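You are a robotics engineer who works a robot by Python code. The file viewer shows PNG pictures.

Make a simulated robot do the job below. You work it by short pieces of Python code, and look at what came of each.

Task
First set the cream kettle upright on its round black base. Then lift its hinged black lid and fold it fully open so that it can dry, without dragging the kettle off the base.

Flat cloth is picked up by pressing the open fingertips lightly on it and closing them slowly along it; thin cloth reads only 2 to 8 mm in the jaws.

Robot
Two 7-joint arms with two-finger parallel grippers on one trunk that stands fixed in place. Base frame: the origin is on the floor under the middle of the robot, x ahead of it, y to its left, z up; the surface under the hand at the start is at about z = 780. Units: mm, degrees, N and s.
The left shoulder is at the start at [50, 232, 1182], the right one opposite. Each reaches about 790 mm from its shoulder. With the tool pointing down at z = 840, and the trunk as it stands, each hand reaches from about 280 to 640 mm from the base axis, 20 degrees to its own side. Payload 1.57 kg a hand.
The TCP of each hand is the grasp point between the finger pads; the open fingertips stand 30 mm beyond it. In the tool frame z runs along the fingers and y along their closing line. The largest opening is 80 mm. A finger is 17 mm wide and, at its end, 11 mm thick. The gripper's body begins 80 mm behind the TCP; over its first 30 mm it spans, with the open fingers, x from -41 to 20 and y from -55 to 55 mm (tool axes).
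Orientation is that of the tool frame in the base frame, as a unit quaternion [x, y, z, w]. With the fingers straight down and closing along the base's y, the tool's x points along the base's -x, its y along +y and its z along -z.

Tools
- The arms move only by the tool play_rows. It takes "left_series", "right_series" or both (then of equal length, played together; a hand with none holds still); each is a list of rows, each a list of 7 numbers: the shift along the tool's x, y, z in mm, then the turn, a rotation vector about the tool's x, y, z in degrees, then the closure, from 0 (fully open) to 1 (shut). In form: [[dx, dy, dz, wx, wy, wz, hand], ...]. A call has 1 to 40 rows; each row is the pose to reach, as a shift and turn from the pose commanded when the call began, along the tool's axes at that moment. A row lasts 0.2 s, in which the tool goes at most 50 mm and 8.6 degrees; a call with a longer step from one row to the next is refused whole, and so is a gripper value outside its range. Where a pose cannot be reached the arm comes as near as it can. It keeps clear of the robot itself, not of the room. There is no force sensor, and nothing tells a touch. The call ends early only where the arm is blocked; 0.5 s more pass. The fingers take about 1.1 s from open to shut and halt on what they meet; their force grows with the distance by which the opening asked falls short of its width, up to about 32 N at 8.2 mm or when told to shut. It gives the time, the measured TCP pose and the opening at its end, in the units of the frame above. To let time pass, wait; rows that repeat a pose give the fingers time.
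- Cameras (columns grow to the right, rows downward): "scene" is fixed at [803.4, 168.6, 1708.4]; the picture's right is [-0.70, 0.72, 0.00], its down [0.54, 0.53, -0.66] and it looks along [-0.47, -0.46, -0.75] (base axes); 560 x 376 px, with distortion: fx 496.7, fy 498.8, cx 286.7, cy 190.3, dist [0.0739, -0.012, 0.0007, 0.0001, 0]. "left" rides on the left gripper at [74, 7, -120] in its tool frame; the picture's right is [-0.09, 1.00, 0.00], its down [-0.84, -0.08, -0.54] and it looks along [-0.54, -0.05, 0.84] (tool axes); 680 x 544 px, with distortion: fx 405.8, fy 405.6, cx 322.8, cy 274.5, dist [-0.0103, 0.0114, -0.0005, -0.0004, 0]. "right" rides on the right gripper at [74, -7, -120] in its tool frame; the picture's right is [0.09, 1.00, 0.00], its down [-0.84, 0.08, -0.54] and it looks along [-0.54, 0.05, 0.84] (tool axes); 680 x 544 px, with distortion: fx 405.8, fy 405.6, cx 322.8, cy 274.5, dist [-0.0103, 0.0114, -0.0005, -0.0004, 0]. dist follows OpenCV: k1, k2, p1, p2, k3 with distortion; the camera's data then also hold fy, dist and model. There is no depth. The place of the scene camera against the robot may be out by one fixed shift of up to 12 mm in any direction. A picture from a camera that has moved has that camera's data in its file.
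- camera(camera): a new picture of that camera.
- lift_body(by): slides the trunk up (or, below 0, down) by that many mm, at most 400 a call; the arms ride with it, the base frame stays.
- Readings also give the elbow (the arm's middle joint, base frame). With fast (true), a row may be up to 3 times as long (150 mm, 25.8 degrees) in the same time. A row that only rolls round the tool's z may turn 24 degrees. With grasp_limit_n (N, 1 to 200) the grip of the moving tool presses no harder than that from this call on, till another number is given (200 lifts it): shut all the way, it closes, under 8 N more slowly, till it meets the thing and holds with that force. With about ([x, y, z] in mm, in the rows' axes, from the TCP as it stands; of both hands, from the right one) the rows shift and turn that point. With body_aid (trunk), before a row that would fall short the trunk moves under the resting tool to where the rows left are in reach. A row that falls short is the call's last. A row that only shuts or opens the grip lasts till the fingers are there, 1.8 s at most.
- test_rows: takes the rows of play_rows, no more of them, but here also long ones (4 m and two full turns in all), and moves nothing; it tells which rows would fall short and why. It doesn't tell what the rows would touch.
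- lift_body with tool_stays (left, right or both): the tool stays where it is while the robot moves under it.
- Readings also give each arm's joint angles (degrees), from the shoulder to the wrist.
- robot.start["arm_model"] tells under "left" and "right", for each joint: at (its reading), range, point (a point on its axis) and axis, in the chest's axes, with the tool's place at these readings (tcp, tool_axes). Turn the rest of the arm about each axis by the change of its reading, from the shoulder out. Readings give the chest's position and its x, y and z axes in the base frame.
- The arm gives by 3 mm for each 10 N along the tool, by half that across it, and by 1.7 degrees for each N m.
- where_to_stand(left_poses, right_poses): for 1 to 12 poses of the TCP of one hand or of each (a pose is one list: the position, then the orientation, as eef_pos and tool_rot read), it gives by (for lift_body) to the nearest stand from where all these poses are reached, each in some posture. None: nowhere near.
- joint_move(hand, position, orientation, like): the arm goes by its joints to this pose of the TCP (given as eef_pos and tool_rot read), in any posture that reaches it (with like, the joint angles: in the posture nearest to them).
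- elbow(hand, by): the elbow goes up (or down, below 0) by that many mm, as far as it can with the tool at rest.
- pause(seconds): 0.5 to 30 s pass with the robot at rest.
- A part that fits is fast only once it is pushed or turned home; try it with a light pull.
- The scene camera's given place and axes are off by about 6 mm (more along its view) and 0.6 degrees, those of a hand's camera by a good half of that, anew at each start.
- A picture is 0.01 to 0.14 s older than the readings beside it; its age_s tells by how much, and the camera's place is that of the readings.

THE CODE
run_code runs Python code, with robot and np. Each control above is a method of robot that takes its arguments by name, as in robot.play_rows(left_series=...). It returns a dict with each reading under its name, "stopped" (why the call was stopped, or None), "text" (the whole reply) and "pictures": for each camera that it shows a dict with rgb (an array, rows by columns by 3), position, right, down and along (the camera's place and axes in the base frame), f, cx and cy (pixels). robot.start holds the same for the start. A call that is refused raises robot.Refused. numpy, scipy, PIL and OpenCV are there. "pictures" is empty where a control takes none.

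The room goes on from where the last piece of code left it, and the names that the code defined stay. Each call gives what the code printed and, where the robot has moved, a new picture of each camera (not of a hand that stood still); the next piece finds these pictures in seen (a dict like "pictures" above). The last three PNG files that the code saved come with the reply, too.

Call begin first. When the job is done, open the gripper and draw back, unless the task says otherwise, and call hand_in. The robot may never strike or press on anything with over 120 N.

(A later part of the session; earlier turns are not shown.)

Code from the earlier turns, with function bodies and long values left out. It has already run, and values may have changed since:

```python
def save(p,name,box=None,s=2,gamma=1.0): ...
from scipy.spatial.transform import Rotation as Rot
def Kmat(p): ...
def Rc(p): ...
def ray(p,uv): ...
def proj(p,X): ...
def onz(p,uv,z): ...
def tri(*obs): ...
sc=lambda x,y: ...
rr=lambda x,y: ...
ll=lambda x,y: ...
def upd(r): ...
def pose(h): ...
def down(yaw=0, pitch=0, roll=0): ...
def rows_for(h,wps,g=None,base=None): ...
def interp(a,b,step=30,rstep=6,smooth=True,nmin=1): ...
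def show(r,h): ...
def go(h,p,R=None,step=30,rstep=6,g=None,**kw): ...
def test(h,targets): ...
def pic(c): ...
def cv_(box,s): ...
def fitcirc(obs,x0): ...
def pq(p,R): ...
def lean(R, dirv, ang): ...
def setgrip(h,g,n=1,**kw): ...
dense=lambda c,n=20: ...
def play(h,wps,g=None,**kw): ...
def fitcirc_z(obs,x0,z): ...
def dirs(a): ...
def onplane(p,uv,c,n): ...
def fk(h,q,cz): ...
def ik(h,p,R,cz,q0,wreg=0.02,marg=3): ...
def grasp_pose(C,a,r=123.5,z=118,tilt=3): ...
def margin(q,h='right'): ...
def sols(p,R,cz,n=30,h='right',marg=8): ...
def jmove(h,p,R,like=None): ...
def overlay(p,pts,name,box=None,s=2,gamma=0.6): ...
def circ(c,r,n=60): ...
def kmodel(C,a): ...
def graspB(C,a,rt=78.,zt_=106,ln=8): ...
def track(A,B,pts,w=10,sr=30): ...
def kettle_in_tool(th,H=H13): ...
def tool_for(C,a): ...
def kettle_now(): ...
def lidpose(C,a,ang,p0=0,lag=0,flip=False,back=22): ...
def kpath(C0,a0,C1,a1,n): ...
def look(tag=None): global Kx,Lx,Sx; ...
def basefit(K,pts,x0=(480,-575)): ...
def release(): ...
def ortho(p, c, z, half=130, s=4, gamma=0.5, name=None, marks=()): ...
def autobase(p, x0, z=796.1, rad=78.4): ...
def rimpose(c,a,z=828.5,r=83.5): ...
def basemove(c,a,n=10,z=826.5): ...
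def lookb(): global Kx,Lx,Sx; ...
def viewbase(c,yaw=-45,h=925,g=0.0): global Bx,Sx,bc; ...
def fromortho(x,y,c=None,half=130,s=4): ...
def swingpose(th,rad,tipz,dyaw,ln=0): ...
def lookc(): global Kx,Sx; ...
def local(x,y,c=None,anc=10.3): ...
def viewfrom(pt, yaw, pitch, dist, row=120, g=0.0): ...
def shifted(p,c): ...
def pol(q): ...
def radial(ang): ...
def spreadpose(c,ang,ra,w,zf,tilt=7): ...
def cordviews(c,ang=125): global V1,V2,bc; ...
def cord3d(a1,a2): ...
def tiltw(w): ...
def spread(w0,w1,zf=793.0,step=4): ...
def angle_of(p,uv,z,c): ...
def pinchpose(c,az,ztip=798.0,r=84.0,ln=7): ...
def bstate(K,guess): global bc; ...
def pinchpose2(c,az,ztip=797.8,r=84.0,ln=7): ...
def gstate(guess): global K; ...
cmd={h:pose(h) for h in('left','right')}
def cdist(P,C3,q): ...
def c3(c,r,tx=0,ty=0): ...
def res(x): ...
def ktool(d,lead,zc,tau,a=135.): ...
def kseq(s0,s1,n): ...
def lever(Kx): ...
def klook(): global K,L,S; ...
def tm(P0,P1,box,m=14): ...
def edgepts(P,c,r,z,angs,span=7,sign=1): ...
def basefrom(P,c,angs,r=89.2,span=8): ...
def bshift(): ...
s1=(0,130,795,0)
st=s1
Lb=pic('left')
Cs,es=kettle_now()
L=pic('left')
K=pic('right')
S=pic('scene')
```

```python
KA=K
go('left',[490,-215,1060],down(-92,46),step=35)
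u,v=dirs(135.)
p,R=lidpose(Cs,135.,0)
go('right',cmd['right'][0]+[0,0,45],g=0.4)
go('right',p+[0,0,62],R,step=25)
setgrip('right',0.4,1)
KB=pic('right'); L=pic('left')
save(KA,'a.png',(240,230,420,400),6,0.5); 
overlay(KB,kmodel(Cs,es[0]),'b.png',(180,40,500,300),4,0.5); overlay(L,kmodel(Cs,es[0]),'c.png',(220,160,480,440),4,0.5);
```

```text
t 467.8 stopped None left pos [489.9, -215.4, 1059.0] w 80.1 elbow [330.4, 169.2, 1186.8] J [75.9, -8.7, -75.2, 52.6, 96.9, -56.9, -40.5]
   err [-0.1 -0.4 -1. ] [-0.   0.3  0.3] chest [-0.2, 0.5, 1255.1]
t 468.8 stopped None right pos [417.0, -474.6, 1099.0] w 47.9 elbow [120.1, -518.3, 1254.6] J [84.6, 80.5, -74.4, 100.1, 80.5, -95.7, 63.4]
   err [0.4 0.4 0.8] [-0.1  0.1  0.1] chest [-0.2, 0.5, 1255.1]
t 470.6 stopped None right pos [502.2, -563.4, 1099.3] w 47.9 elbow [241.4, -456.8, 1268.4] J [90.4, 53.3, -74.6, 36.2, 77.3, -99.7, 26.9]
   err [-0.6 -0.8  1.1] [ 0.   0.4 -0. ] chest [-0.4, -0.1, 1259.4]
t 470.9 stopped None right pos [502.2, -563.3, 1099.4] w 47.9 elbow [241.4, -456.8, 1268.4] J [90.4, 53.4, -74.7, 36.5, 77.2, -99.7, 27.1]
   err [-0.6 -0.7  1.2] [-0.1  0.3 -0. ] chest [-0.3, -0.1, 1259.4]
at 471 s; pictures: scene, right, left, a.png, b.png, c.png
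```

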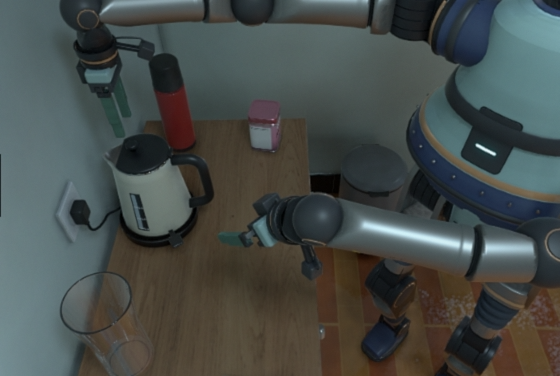

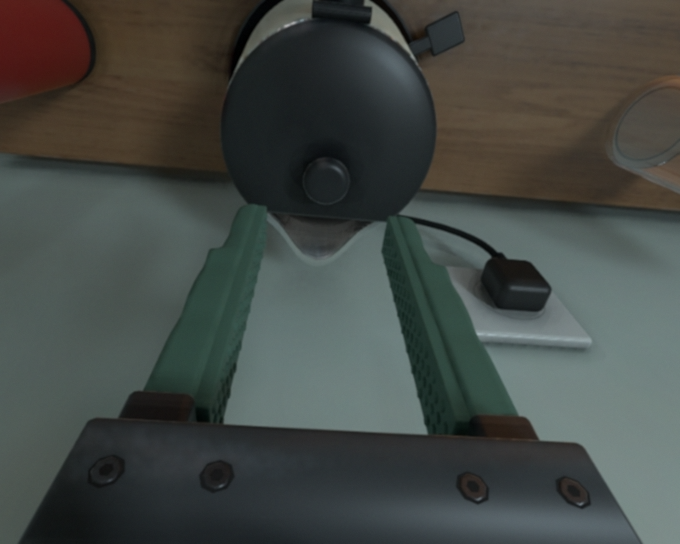

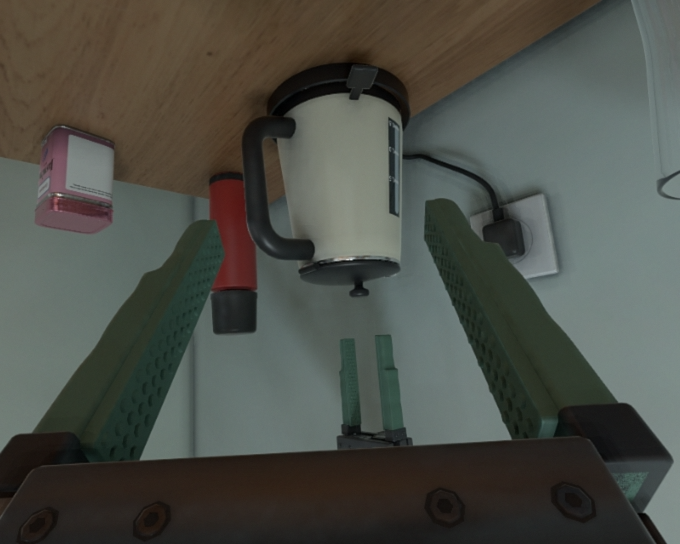

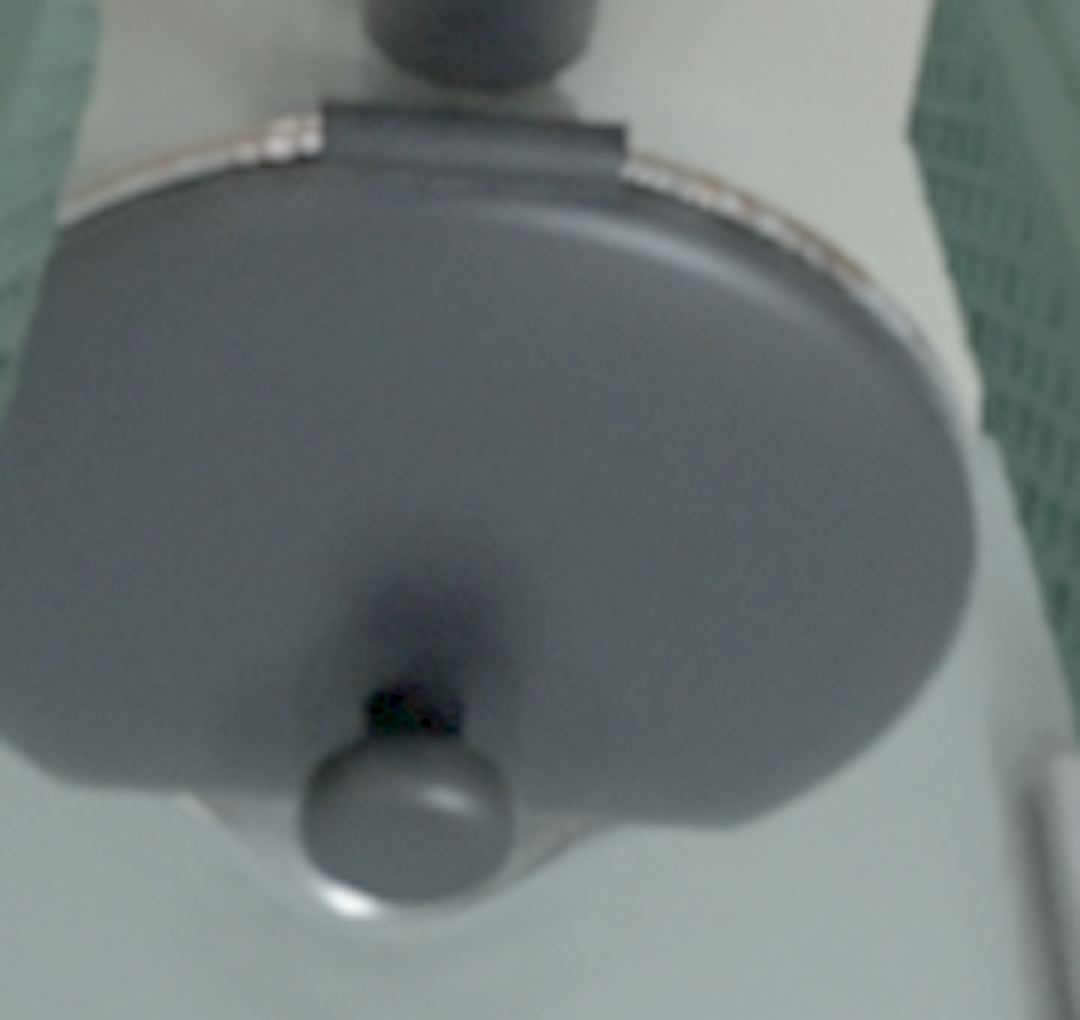

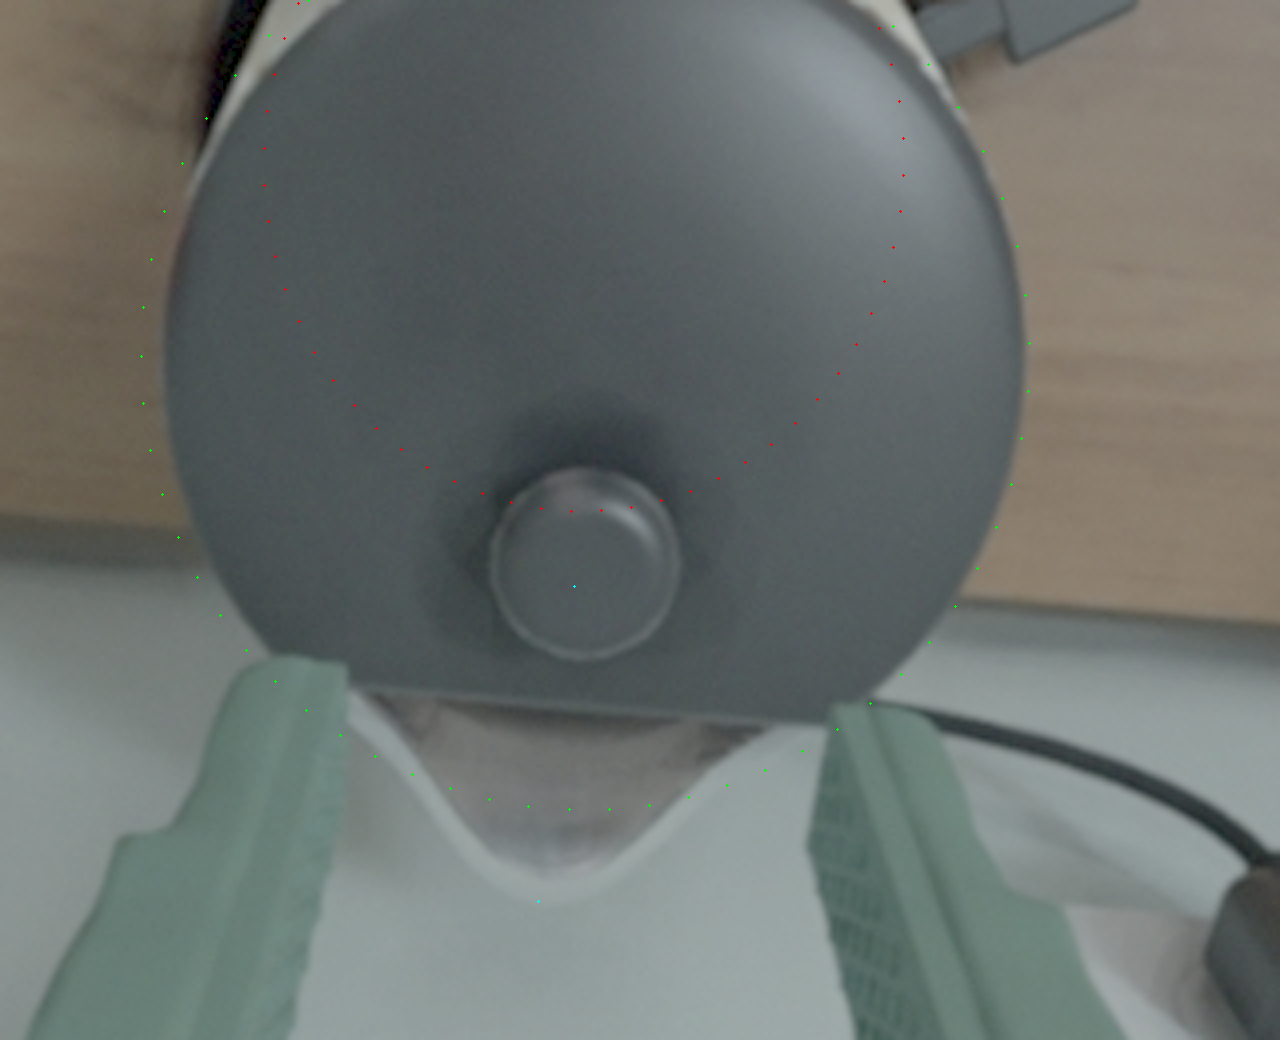

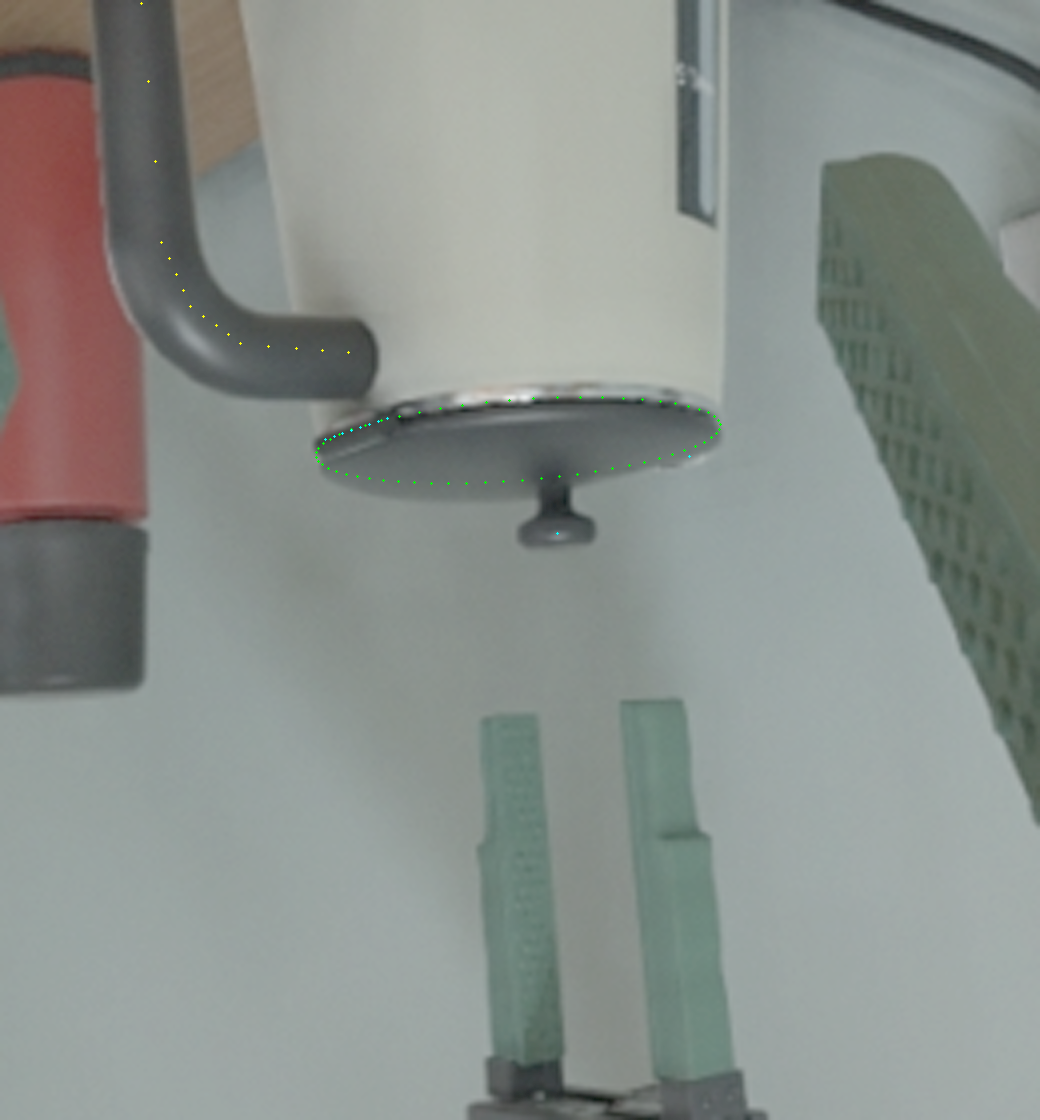

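```python
ga=cv_((240,230),6); gb=cv_((180,40),4); gc=cv_((220,160),4)
def kloc(q):
    d=np.array(q)-Cs; return 'r %.1f s %.1f z %.1f'%(d@u,d@v,d[2])
kn=tri((KA,ga(407,820)),(KB,gb(585,563))); print('knob',kn,kloc(kn[0]))
kn3=tri((KA,ga(407,820)),(KB,gb(585,563)),(L,gc(556,530))); print('knob3',kn3,kloc(kn3[0]))
save(KB,'a.png',(290,0,400,50),10,0.5)
for nm,a_,b_ in (('hL',ga(323,130),(313,9.5)),('hR',ga(625,153),(371,15))):
    h=tri((KA,a_),(KB,b_)); print(nm,h,kloc(h[0]))
for lag in (0,15):
    r=test('right',[lidpose(Cs,135.,0)]+[lidpose(Cs,135.,a,0,lag*min(1,max(0,(a-50)/50))) for a in range(10,131,10)])
```

```text
knob (array([ 502.6, -560.5, 1015.6]), [0.2, 0.2]) r -12.4 s -1.4 z 219.4
knob3 (array([ 501.8, -559.5, 1018.4]), [1.7, 0.5, 1.6]) r -11.2 s -1.5 z 222.2
hL (array([ 441.4, -517.7,  991.8]), [0.0, 0.0]) r 61.1 s 11.7 z 195.6
hR (array([ 460.5, -498.1,  992. ]), [0.0, 0.0]) r 61.4 s -15.7 z 195.8
15 every row is in reach
15 every row is in reach
at 471 s; pictures: scene, a.png
```

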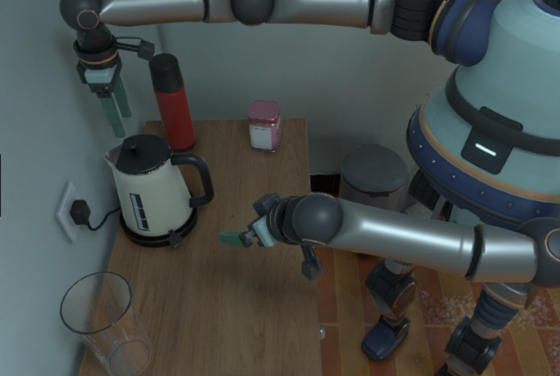

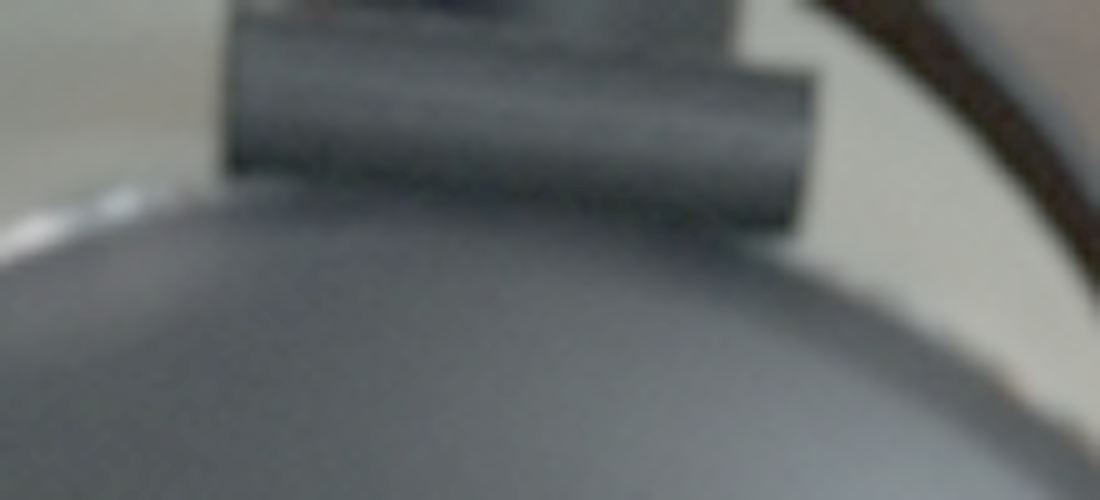

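```python
aL=134.5; u,v=dirs(aL)
Hh=Cs+61.3*u-1.5*v+[0,0,197.0]; Kn=Cs-12.4*u-1.4*v+[0,0,219.4]
def lp(ang,lag=0,back=20.5):
    D=Rot.from_rotvec(np.radians(ang)*v); R=Rot.from_rotvec(np.radians(ang-lag)*v)*down(aL+180)
    return Hh+D.apply(Kn-Hh)-back*R.apply([0,0,1]),R
p,R=lp(0)
go('right',p+[0,0,14],R,step=18,g=0.45)
go('right',p,R,step=5)
setgrip('right',0.45,1)
L0=pic('left'); S0=pic('scene')
play('right',[cmd['right']]*3,[0.55,0.63,0.69],grasp_limit_n=9)
setgrip('right',1.0,1,grasp_limit_n=9)
def kcheck():
    global L,K,S
    L=pic('left'); K=pic('right'); S=pic('scene')
    print('kettle in left cam: handle top',tm(L0,L,(240,222,318,262),8),'gauge',tm(L0,L,(380,170,410,222),8),'base',tm(L0,L,(300,56,400,104),8),'| plug(ref)',tm(L0,L,(490,215,560,262),8))
    save(L['rgb'][::-1,::-1],'a.png',(680-470,544-450,680-170,544-190),4,0.5)
kcheck(); save(K,'b.png',(200,100,460,340),4,0.5)
play('right',[lp(a) for a in (1.5,3.5,6,9,12)],1.0); la=12
kcheck(); save(K,'c.png',(200,100,460,340),4,0.5)
```

```text
t 472.1 stopped None right pos [501.5, -561.2, 1049.3] w 43.9 elbow [236.3, -461.1, 1242.7] J [83.2, 54.7, -73.2, 39.2, 78.6, -94.2, 29.2]
   err [-1.1 -0.7 -0.8] [-0.2  0.2 -0.1] chest [-0.2, 0.1, 1259.4]
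t 473.1 stopped None right pos [501.9, -561.9, 1037.7] w 43.9 elbow [233.3, -460.7, 1236.3] J [81.6, 54.5, -73.0, 39.0, 78.8, -92.8, 29.2]
   err [-0.7 -1.4  1.6] [-0.2  0.2 -0.1] chest [-0.1, 0.0, 1259.4]
t 473.4 stopped None right pos [501.9, -561.8, 1037.7] w 43.9 elbow [234.8, -460.9, 1238.0] J [81.6, 54.5, -73.0, 39.1, 78.8, -92.8, 29.2]
   err [-0.7 -1.3  1.6] [-0.2  0.2 -0.1] chest [-0.2, 0.0, 1259.4]
t 475.3 stopped None right pos [501.7, -562.0, 1037.7] w 25.9 elbow [236.2, -463.3, 1240.5] J [81.6, 54.5, -73.0, 39.1, 78.8, -92.8, 29.2]
   err [-0.9 -1.5  1.6] [-0.2  0.2 -0.1] chest [-0.2, 0.0, 1259.4]
t 475.9 stopped None right pos [501.5, -562.2, 1037.7] w 23.5 elbow [236.2, -463.3, 1240.5] J [81.6, 54.6, -73.0, 39.1, 78.8, -92.9, 29.2]
   err [-1.1 -1.7  1.6] [-0.2  0.2 -0.1] chest [-0.2, 0.0, 1259.4]
kettle in left cam: handle top (0.1, -0.1, 1.0) gauge (0.4, -0.4, 0.99) base (0.1, -0.4, 0.99) | plug(ref) (0.1, 0.1, 1.0)
t 477.4 stopped None right pos [494.0, -554.1, 1050.9] w 23.5 elbow [181.1, -497.0, 1238.5] J [77.9, 67.3, -72.3, 67.0, 74.8, -85.5, 44.6]
   err [-1.2 -1.1  0.4] [ 0.1 -0.1 -0.1] chest [0.1, -0.1, 1259.4]
kettle in left cam: handle top (-0.3, -0.3, 0.99) gauge (0.1, -0.4, 1.0) base (-0.1, -0.4, 0.99) | plug(ref) (0.1, 0.1, 1.0)
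at 477 s; pictures: scene, right, b.png, a.png, c.png
```

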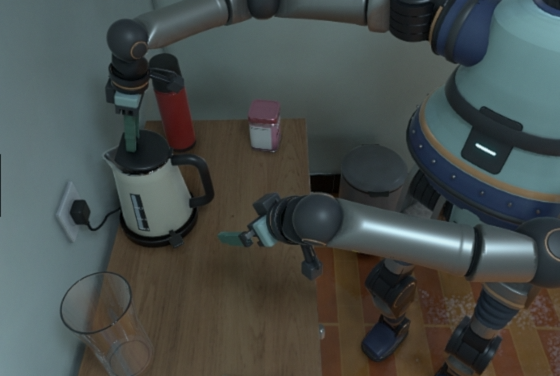

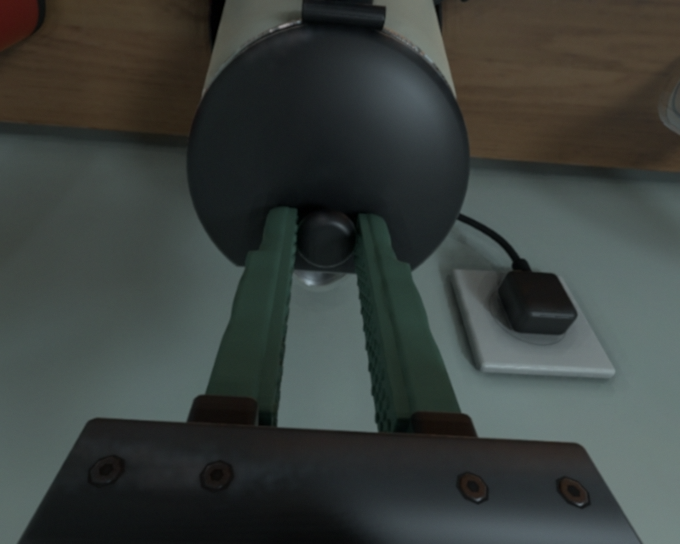

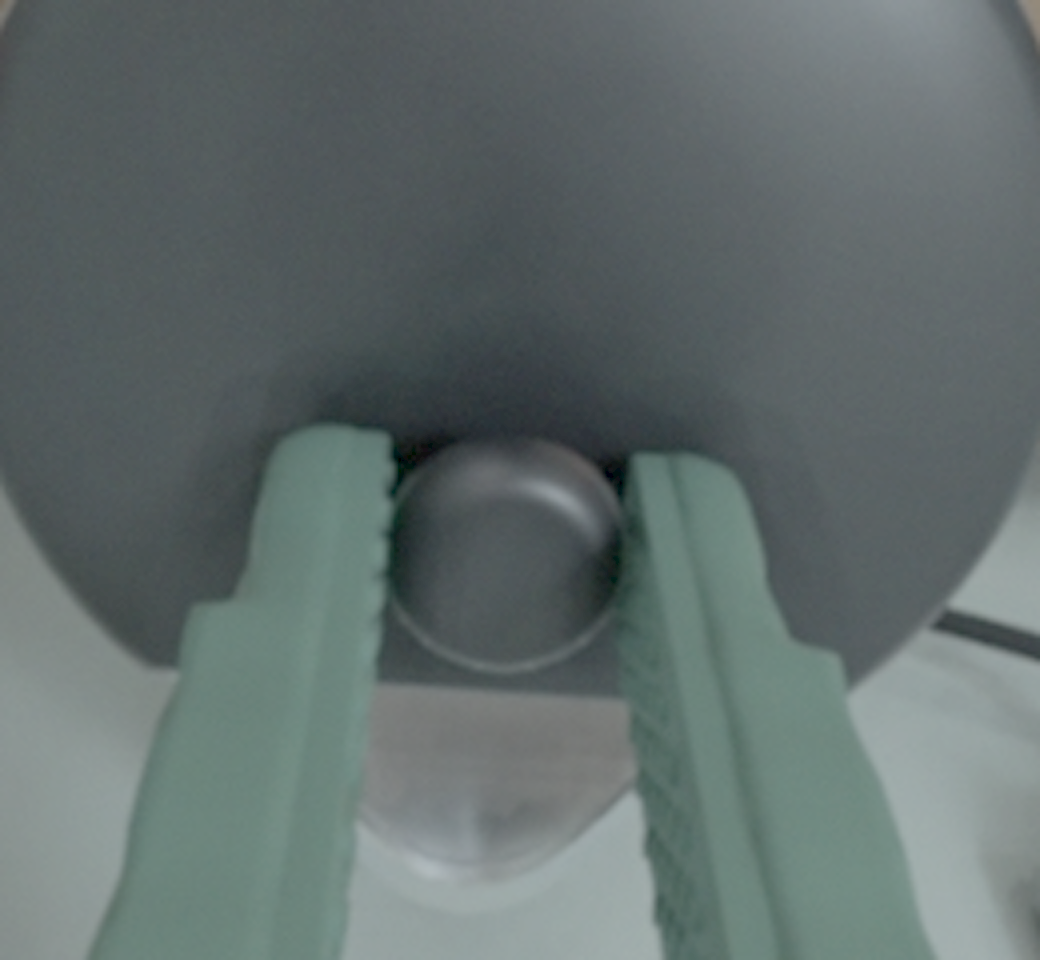

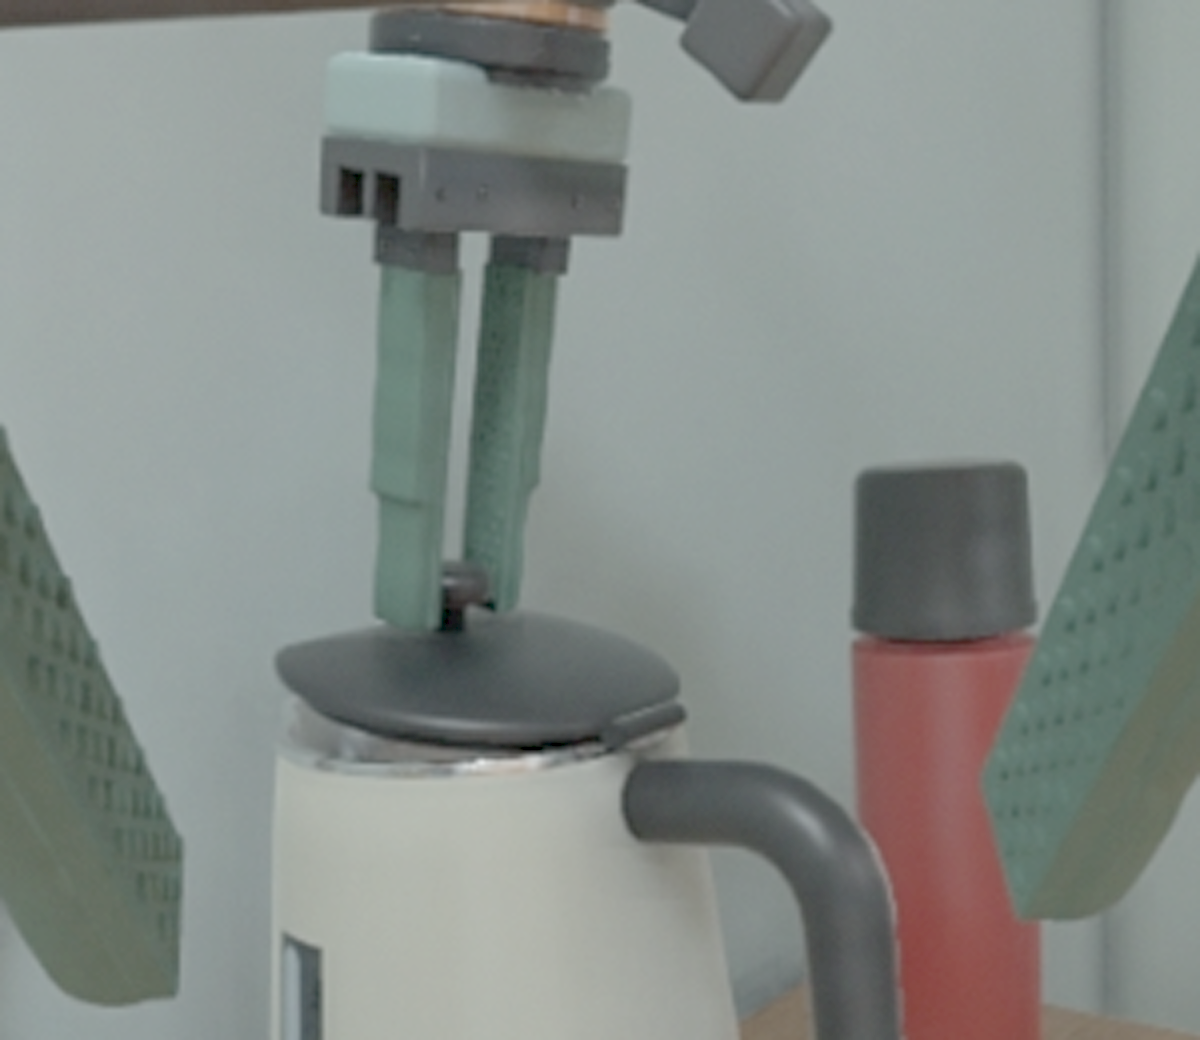

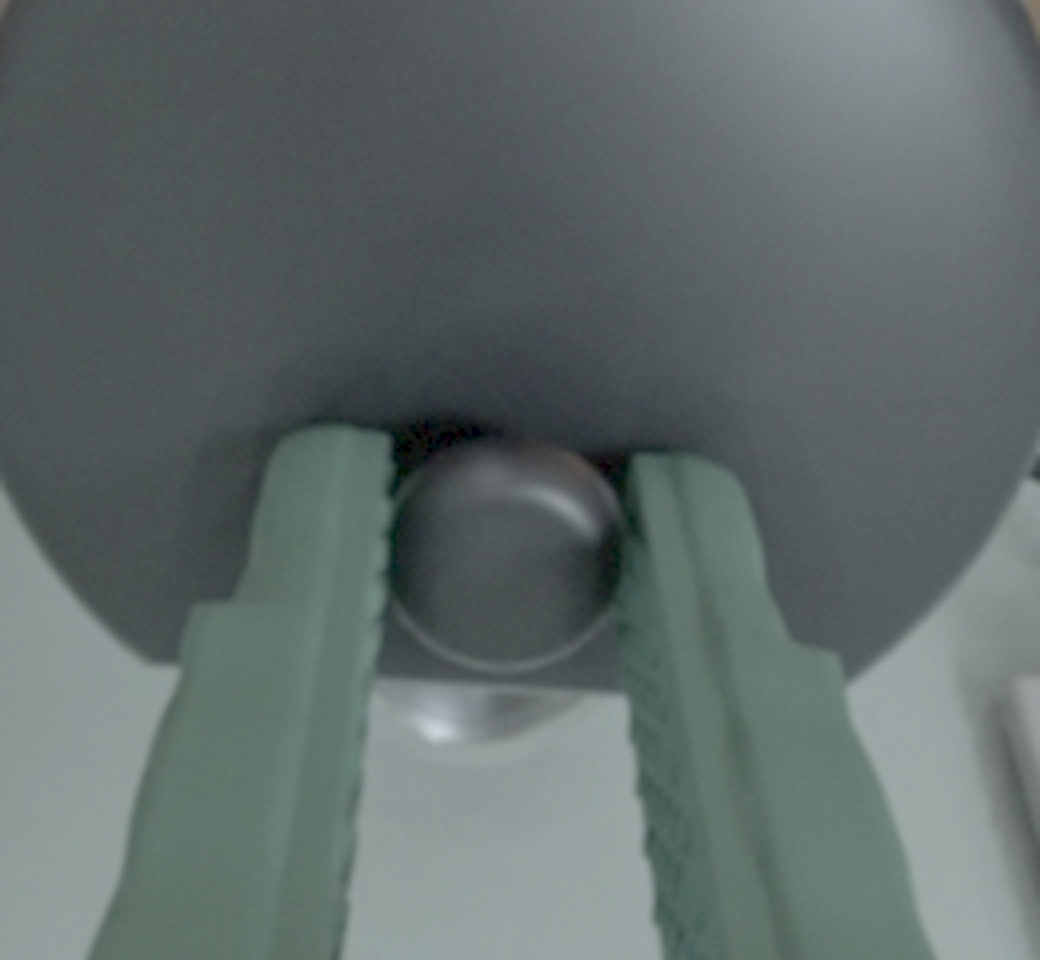

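```python
Kg=K
def arc(a1,lag0=0,lag1=0,step=2.5):
    global la
    n=max(1,int(np.ceil(abs(a1-la)/step))); play('right',[lp(la+(a1-la)*s,lag0+(lag1-lag0)*s) for s in np.linspace(0,1,n+1)[1:]],1.0); la=a1
for a1 in (28,44,60,75):
    arc(a1); kcheck(); print('   angle',la,'knob in hand',tm(Kg,K,(302,215,352,270),10),'hinge in hand',tm(Kg,K,(296,12,392,40),10))
    m=tm(L0,L,(240,222,318,262),8)
    if max(abs(m[0]),abs(m[1]))>2.2: print('kettle moved'); break
```

```text
t 479.3 stopped None right pos [482.6, -540.1, 1065.4] w 23.4 elbow [132.3, -515.7, 1244.5] J [74.7, 77.5, -73.2, 91.2, 62.5, -77.7, 61.3]
   err [ 0.2 -0.1 -0.3] [ 0.1 -0.1 -0.2] chest [-0.3, -0.1, 1259.4]
kettle in left cam: handle top (-0.6, -0.4, 0.99) gauge (0.0, -0.9, 1.0) base (-0.4, -0.9, 0.98) | plug(ref) (0.3, 0.0, 1.0)
   angle 28 knob in hand (-0.4, -0.6, 0.78) hinge in hand (1.3, 0.4, 0.88)
t 481.0 stopped None right pos [466.7, -524.9, 1076.1] w 23.5 elbow [97.7, -522.6, 1248.1] J [70.5, 84.2, -75.4, 109.3, 43.7, -73.6, 78.6]
   err [-0.5 -0.4  0.8] [ 0.2 -0.   0. ] chest [-0.2, 0.1, 1259.4]
kettle in left cam: handle top (-0.9, -0.4, 0.98) gauge (-0.1, -0.6, 1.0) base (-0.6, -0.9, 0.98) | plug(ref) (0.1, 0.0, 1.0)
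   angle 44 knob in hand (-1.9, -1.3, 0.55) hinge in hand (3.6, 1.6, 0.75)
t 482.8 stopped None right pos [450.8, -507.8, 1081.0] w 23.5 elbow [87.0, -524.9, 1245.1] J [64.6, 86.3, -79.6, 121.4, 18.9, -76.9, 96.2]
   err [ 0.1 -0.1  2.5] [-0.3 -0.1 -0.3] chest [-0.4, 0.0, 1259.4]
kettle in left cam: handle top (-0.6, -0.4, 0.99) gauge (0.0, -0.9, 1.0) base (-0.4, -0.9, 0.98) | plug(ref) (0.3, 0.0, 1.0)
   angle 60 knob in hand (-0.6, -0.1, 0.48) hinge in hand (2.6, 3.1, 0.89)
t 484.2 stopped None right pos [433.9, -492.2, 1077.5] w 23.5 elbow [92.2, -526.3, 1232.8] J [57.5, 84.2, -85.1, 126.2, -5.3, -86.0, 109.6]
   err [-1.3 -0.2  2. ] [-0.1 -0.3 -0.2] chest [-0.6, 0.3, 1259.4]
kettle in left cam: handle top (-0.4, -0.6, 0.99) gauge (0.0, -1.0, 1.0) base (-0.4, -1.1, 0.98) | plug(ref) (0.1, -0.3, 1.0)
   angle 75 knob in hand (-0.1, 0.4, 0.38) hinge in hand (2.3, 5.4, 0.84)
at 484 s; pictures: scene, right, a.png
```

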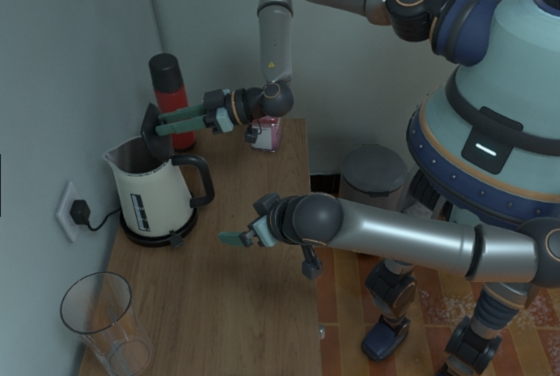

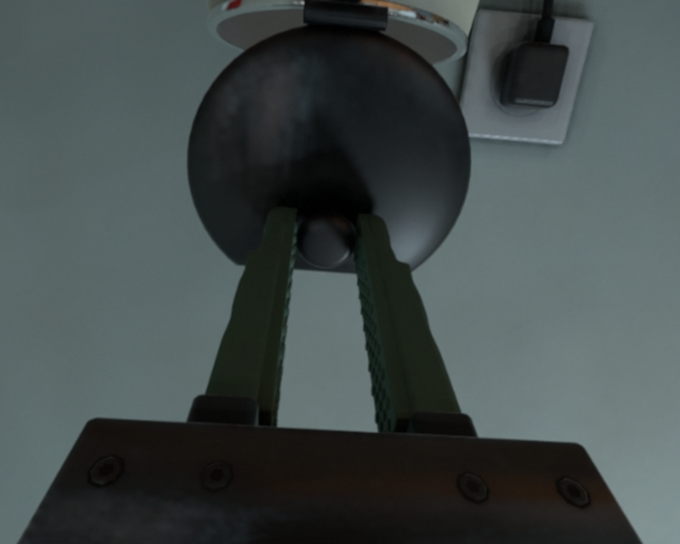

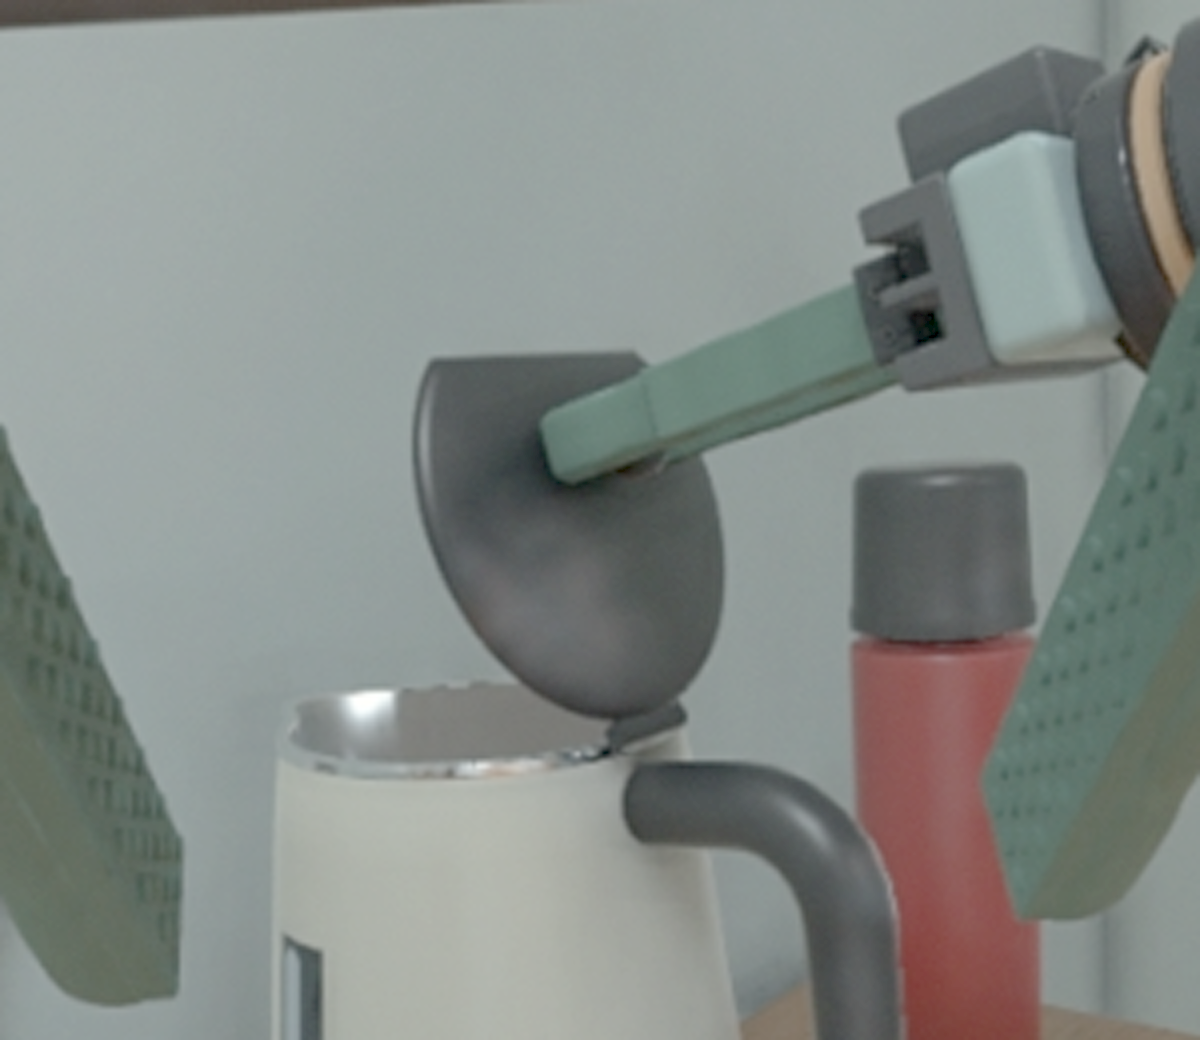

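```python
m0=tm(L0,L,(240,222,318,262),8); Kp=K
for a1 in (81,86,90,94,98,102,106,110):
    arc(a1,step=2); kcheck(); hh=tm(Kp,K,(296,12,392,40),10); print('   angle',la,'hinge in hand step',hh,'lid edge',tm(Kp,K,(225,245,262,280),10),tm(Kp,K,(180,90,230,200),10)); Kp=K
    m=tm(L0,L,(240,222,318,262),8)
    if max(abs(m[0]-m0[0]),abs(m[1]-m0[1]))>1.3 or abs(hh[1])>3: print('kettle moved / stop'); break
```

```text
t 485.1 stopped None right pos [428.4, -485.6, 1074.8] w 23.5 elbow [100.7, -521.7, 1226.3] J [54.5, 82.0, -87.6, 126.1, -14.7, -91.0, 113.2]
   err [-0.9  0.4  2.1] [-0.3 -0.1 -0.2] chest [-0.6, 0.3, 1259.4]
kettle in left cam: handle top (-0.4, -0.6, 0.99) gauge (0.0, -1.1, 1.0) base (-0.4, -1.3, 0.98) | plug(ref) (0.1, -0.3, 1.0)
   angle 81 hinge in hand step (1.4, 1.3, 0.98) lid edge (-0.1, 0.4, 1.0) (0.4, 0.7, 1.0)
t 486.0 stopped None right pos [424.5, -482.0, 1072.6] w 23.5 elbow [108.0, -519.6, 1219.3] J [52.2, 80.1, -89.3, 125.2, -21.6, -94.8, 115.8]
   err [-0.  -0.9  2.9] [ 0.1 -0.1 -0.2] chest [-0.5, 0.3, 1259.4]
kettle in left cam: handle top (-1.4, -0.9, 0.98) gauge (-0.6, -0.7, 1.0) base (-0.7, -1.1, 0.98) | plug(ref) (0.1, -0.3, 1.0)
   angle 86 hinge in hand step (-0.4, -1.4, 0.97) lid edge (0.6, -1.6, 1.0) (-0.6, -2.3, 1.0)
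t 486.9 stopped None right pos [420.4, -477.0, 1070.5] w 23.5 elbow [113.0, -516.3, 1210.9] J [53.5, 77.9, -94.7, 123.3, -27.3, -98.6, 118.5]
   err [-0.4  0.4  3.6] [-0.2 -0.4 -0.1] chest [-0.5, 0.4, 1262.0]
kettle in left cam: handle top (-4.4, -1.4, 0.97) gauge (-1.9, 0.4, 0.98) base (-1.4, -0.6, 0.98) | plug(ref) (0.0, 0.1, 1.0)
   angle 90 hinge in hand step (0.3, -2.1, 0.96) lid edge (1.1, -3.3, 1.0) (-1.1, -3.3, 1.0)
kettle moved / stop
at 487 s; pictures: scene, right, a.png
```

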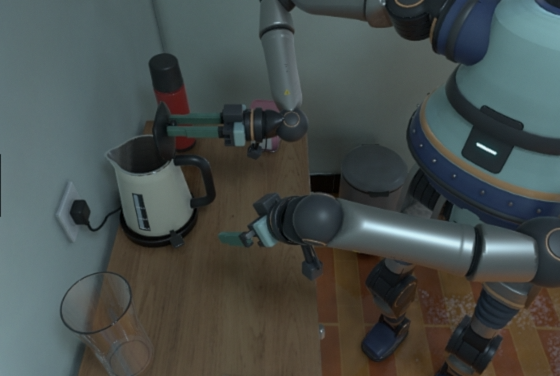

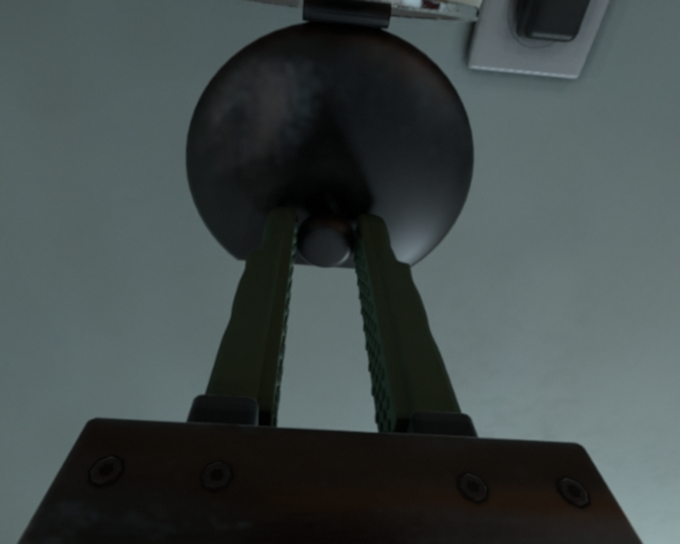

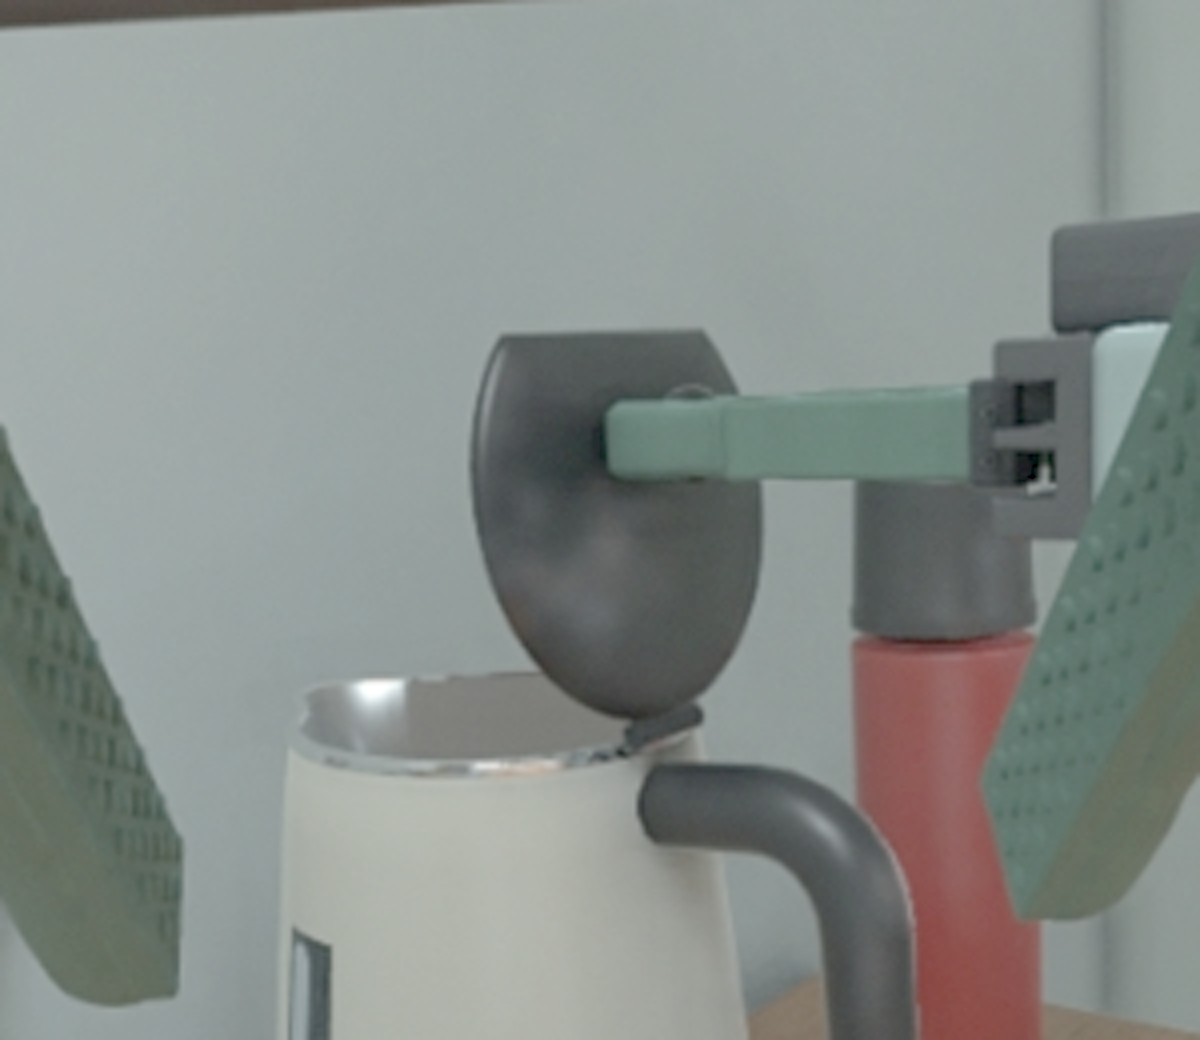

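```python
def lpz(ang,dz): 
    p,R=lp(ang); return p+[0,0,dz],R
play('right',[lpz(89,0.5),lpz(88,1),lpz(87,1.5),lpz(86,2),lpz(85.5,2)],1.0); la=85.5
kcheck(); Lh=L
setgrip('right',1.0,2,grasp_limit_n=3)
kcheck()
setgrip('right',0.6,3,grasp_limit_n=200)
kcheck(); print('lid top',tm(Lh,L,(290,345,360,380),10))
upd(robot.pause(seconds=2)); Lh2=L; kcheck(); print('lid top',tm(Lh2,L,(290,345,360,380),10))
```

```text
t 488.2 stopped None right pos [424.0, -481.5, 1071.6] w 23.5 elbow [104.4, -518.6, 1221.8] J [55.4, 80.3, -92.6, 125.1, -20.7, -94.4, 116.3]
   err [-1.   0.1 -0.5] [ 0.1 -0.1 -0.2] chest [-0.1, 0.0, 1261.9]
kettle in left cam: handle top (-1.7, -0.4, 0.98) gauge (-0.7, -0.4, 1.0) base (-1.3, -0.9, 0.98) | plug(ref) (-0.3, 0.1, 1.0)
t 489.1 stopped None right pos [424.5, -481.7, 1072.5] w 23.4 elbow [104.4, -518.6, 1221.8] J [55.4, 80.1, -92.6, 125.1, -20.7, -94.6, 116.2]
   err [-0.5 -0.1  0.4] [ 0.1  0.  -0.2] chest [-0.1, -0.1, 1261.9]
kettle in left cam: handle top (-1.7, -0.3, 0.98) gauge (-0.7, -0.4, 1.0) base (-1.1, -0.9, 0.98) | plug(ref) (-0.3, 0.3, 1.0)
t 490.1 stopped None right pos [424.5, -481.6, 1072.4] w 31.5 elbow [104.4, -518.6, 1221.8] J [55.4, 80.1, -92.6, 125.1, -20.7, -94.5, 116.2]
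   err [-0.5 -0.   0.3] [ 0.1  0.  -0.2] chest [-0.1, 0.0, 1261.9]
kettle in left cam: handle top (-1.3, -0.3, 0.98) gauge (-0.6, -0.6, 1.0) base (-1.0, -0.9, 0.98) | plug(ref) (-0.3, 0.3, 1.0)
lid top (1.1, 0.0, 1.0)
kettle in left cam: handle top (-1.4, -0.3, 0.98) gauge (-0.6, -0.6, 1.0) base (-1.0, -0.7, 0.98) | plug(ref) (-0.3, 0.3, 1.0)
lid top (0.0, 0.0, 1.0)
at 492 s; pictures: scene, right, a.png
```

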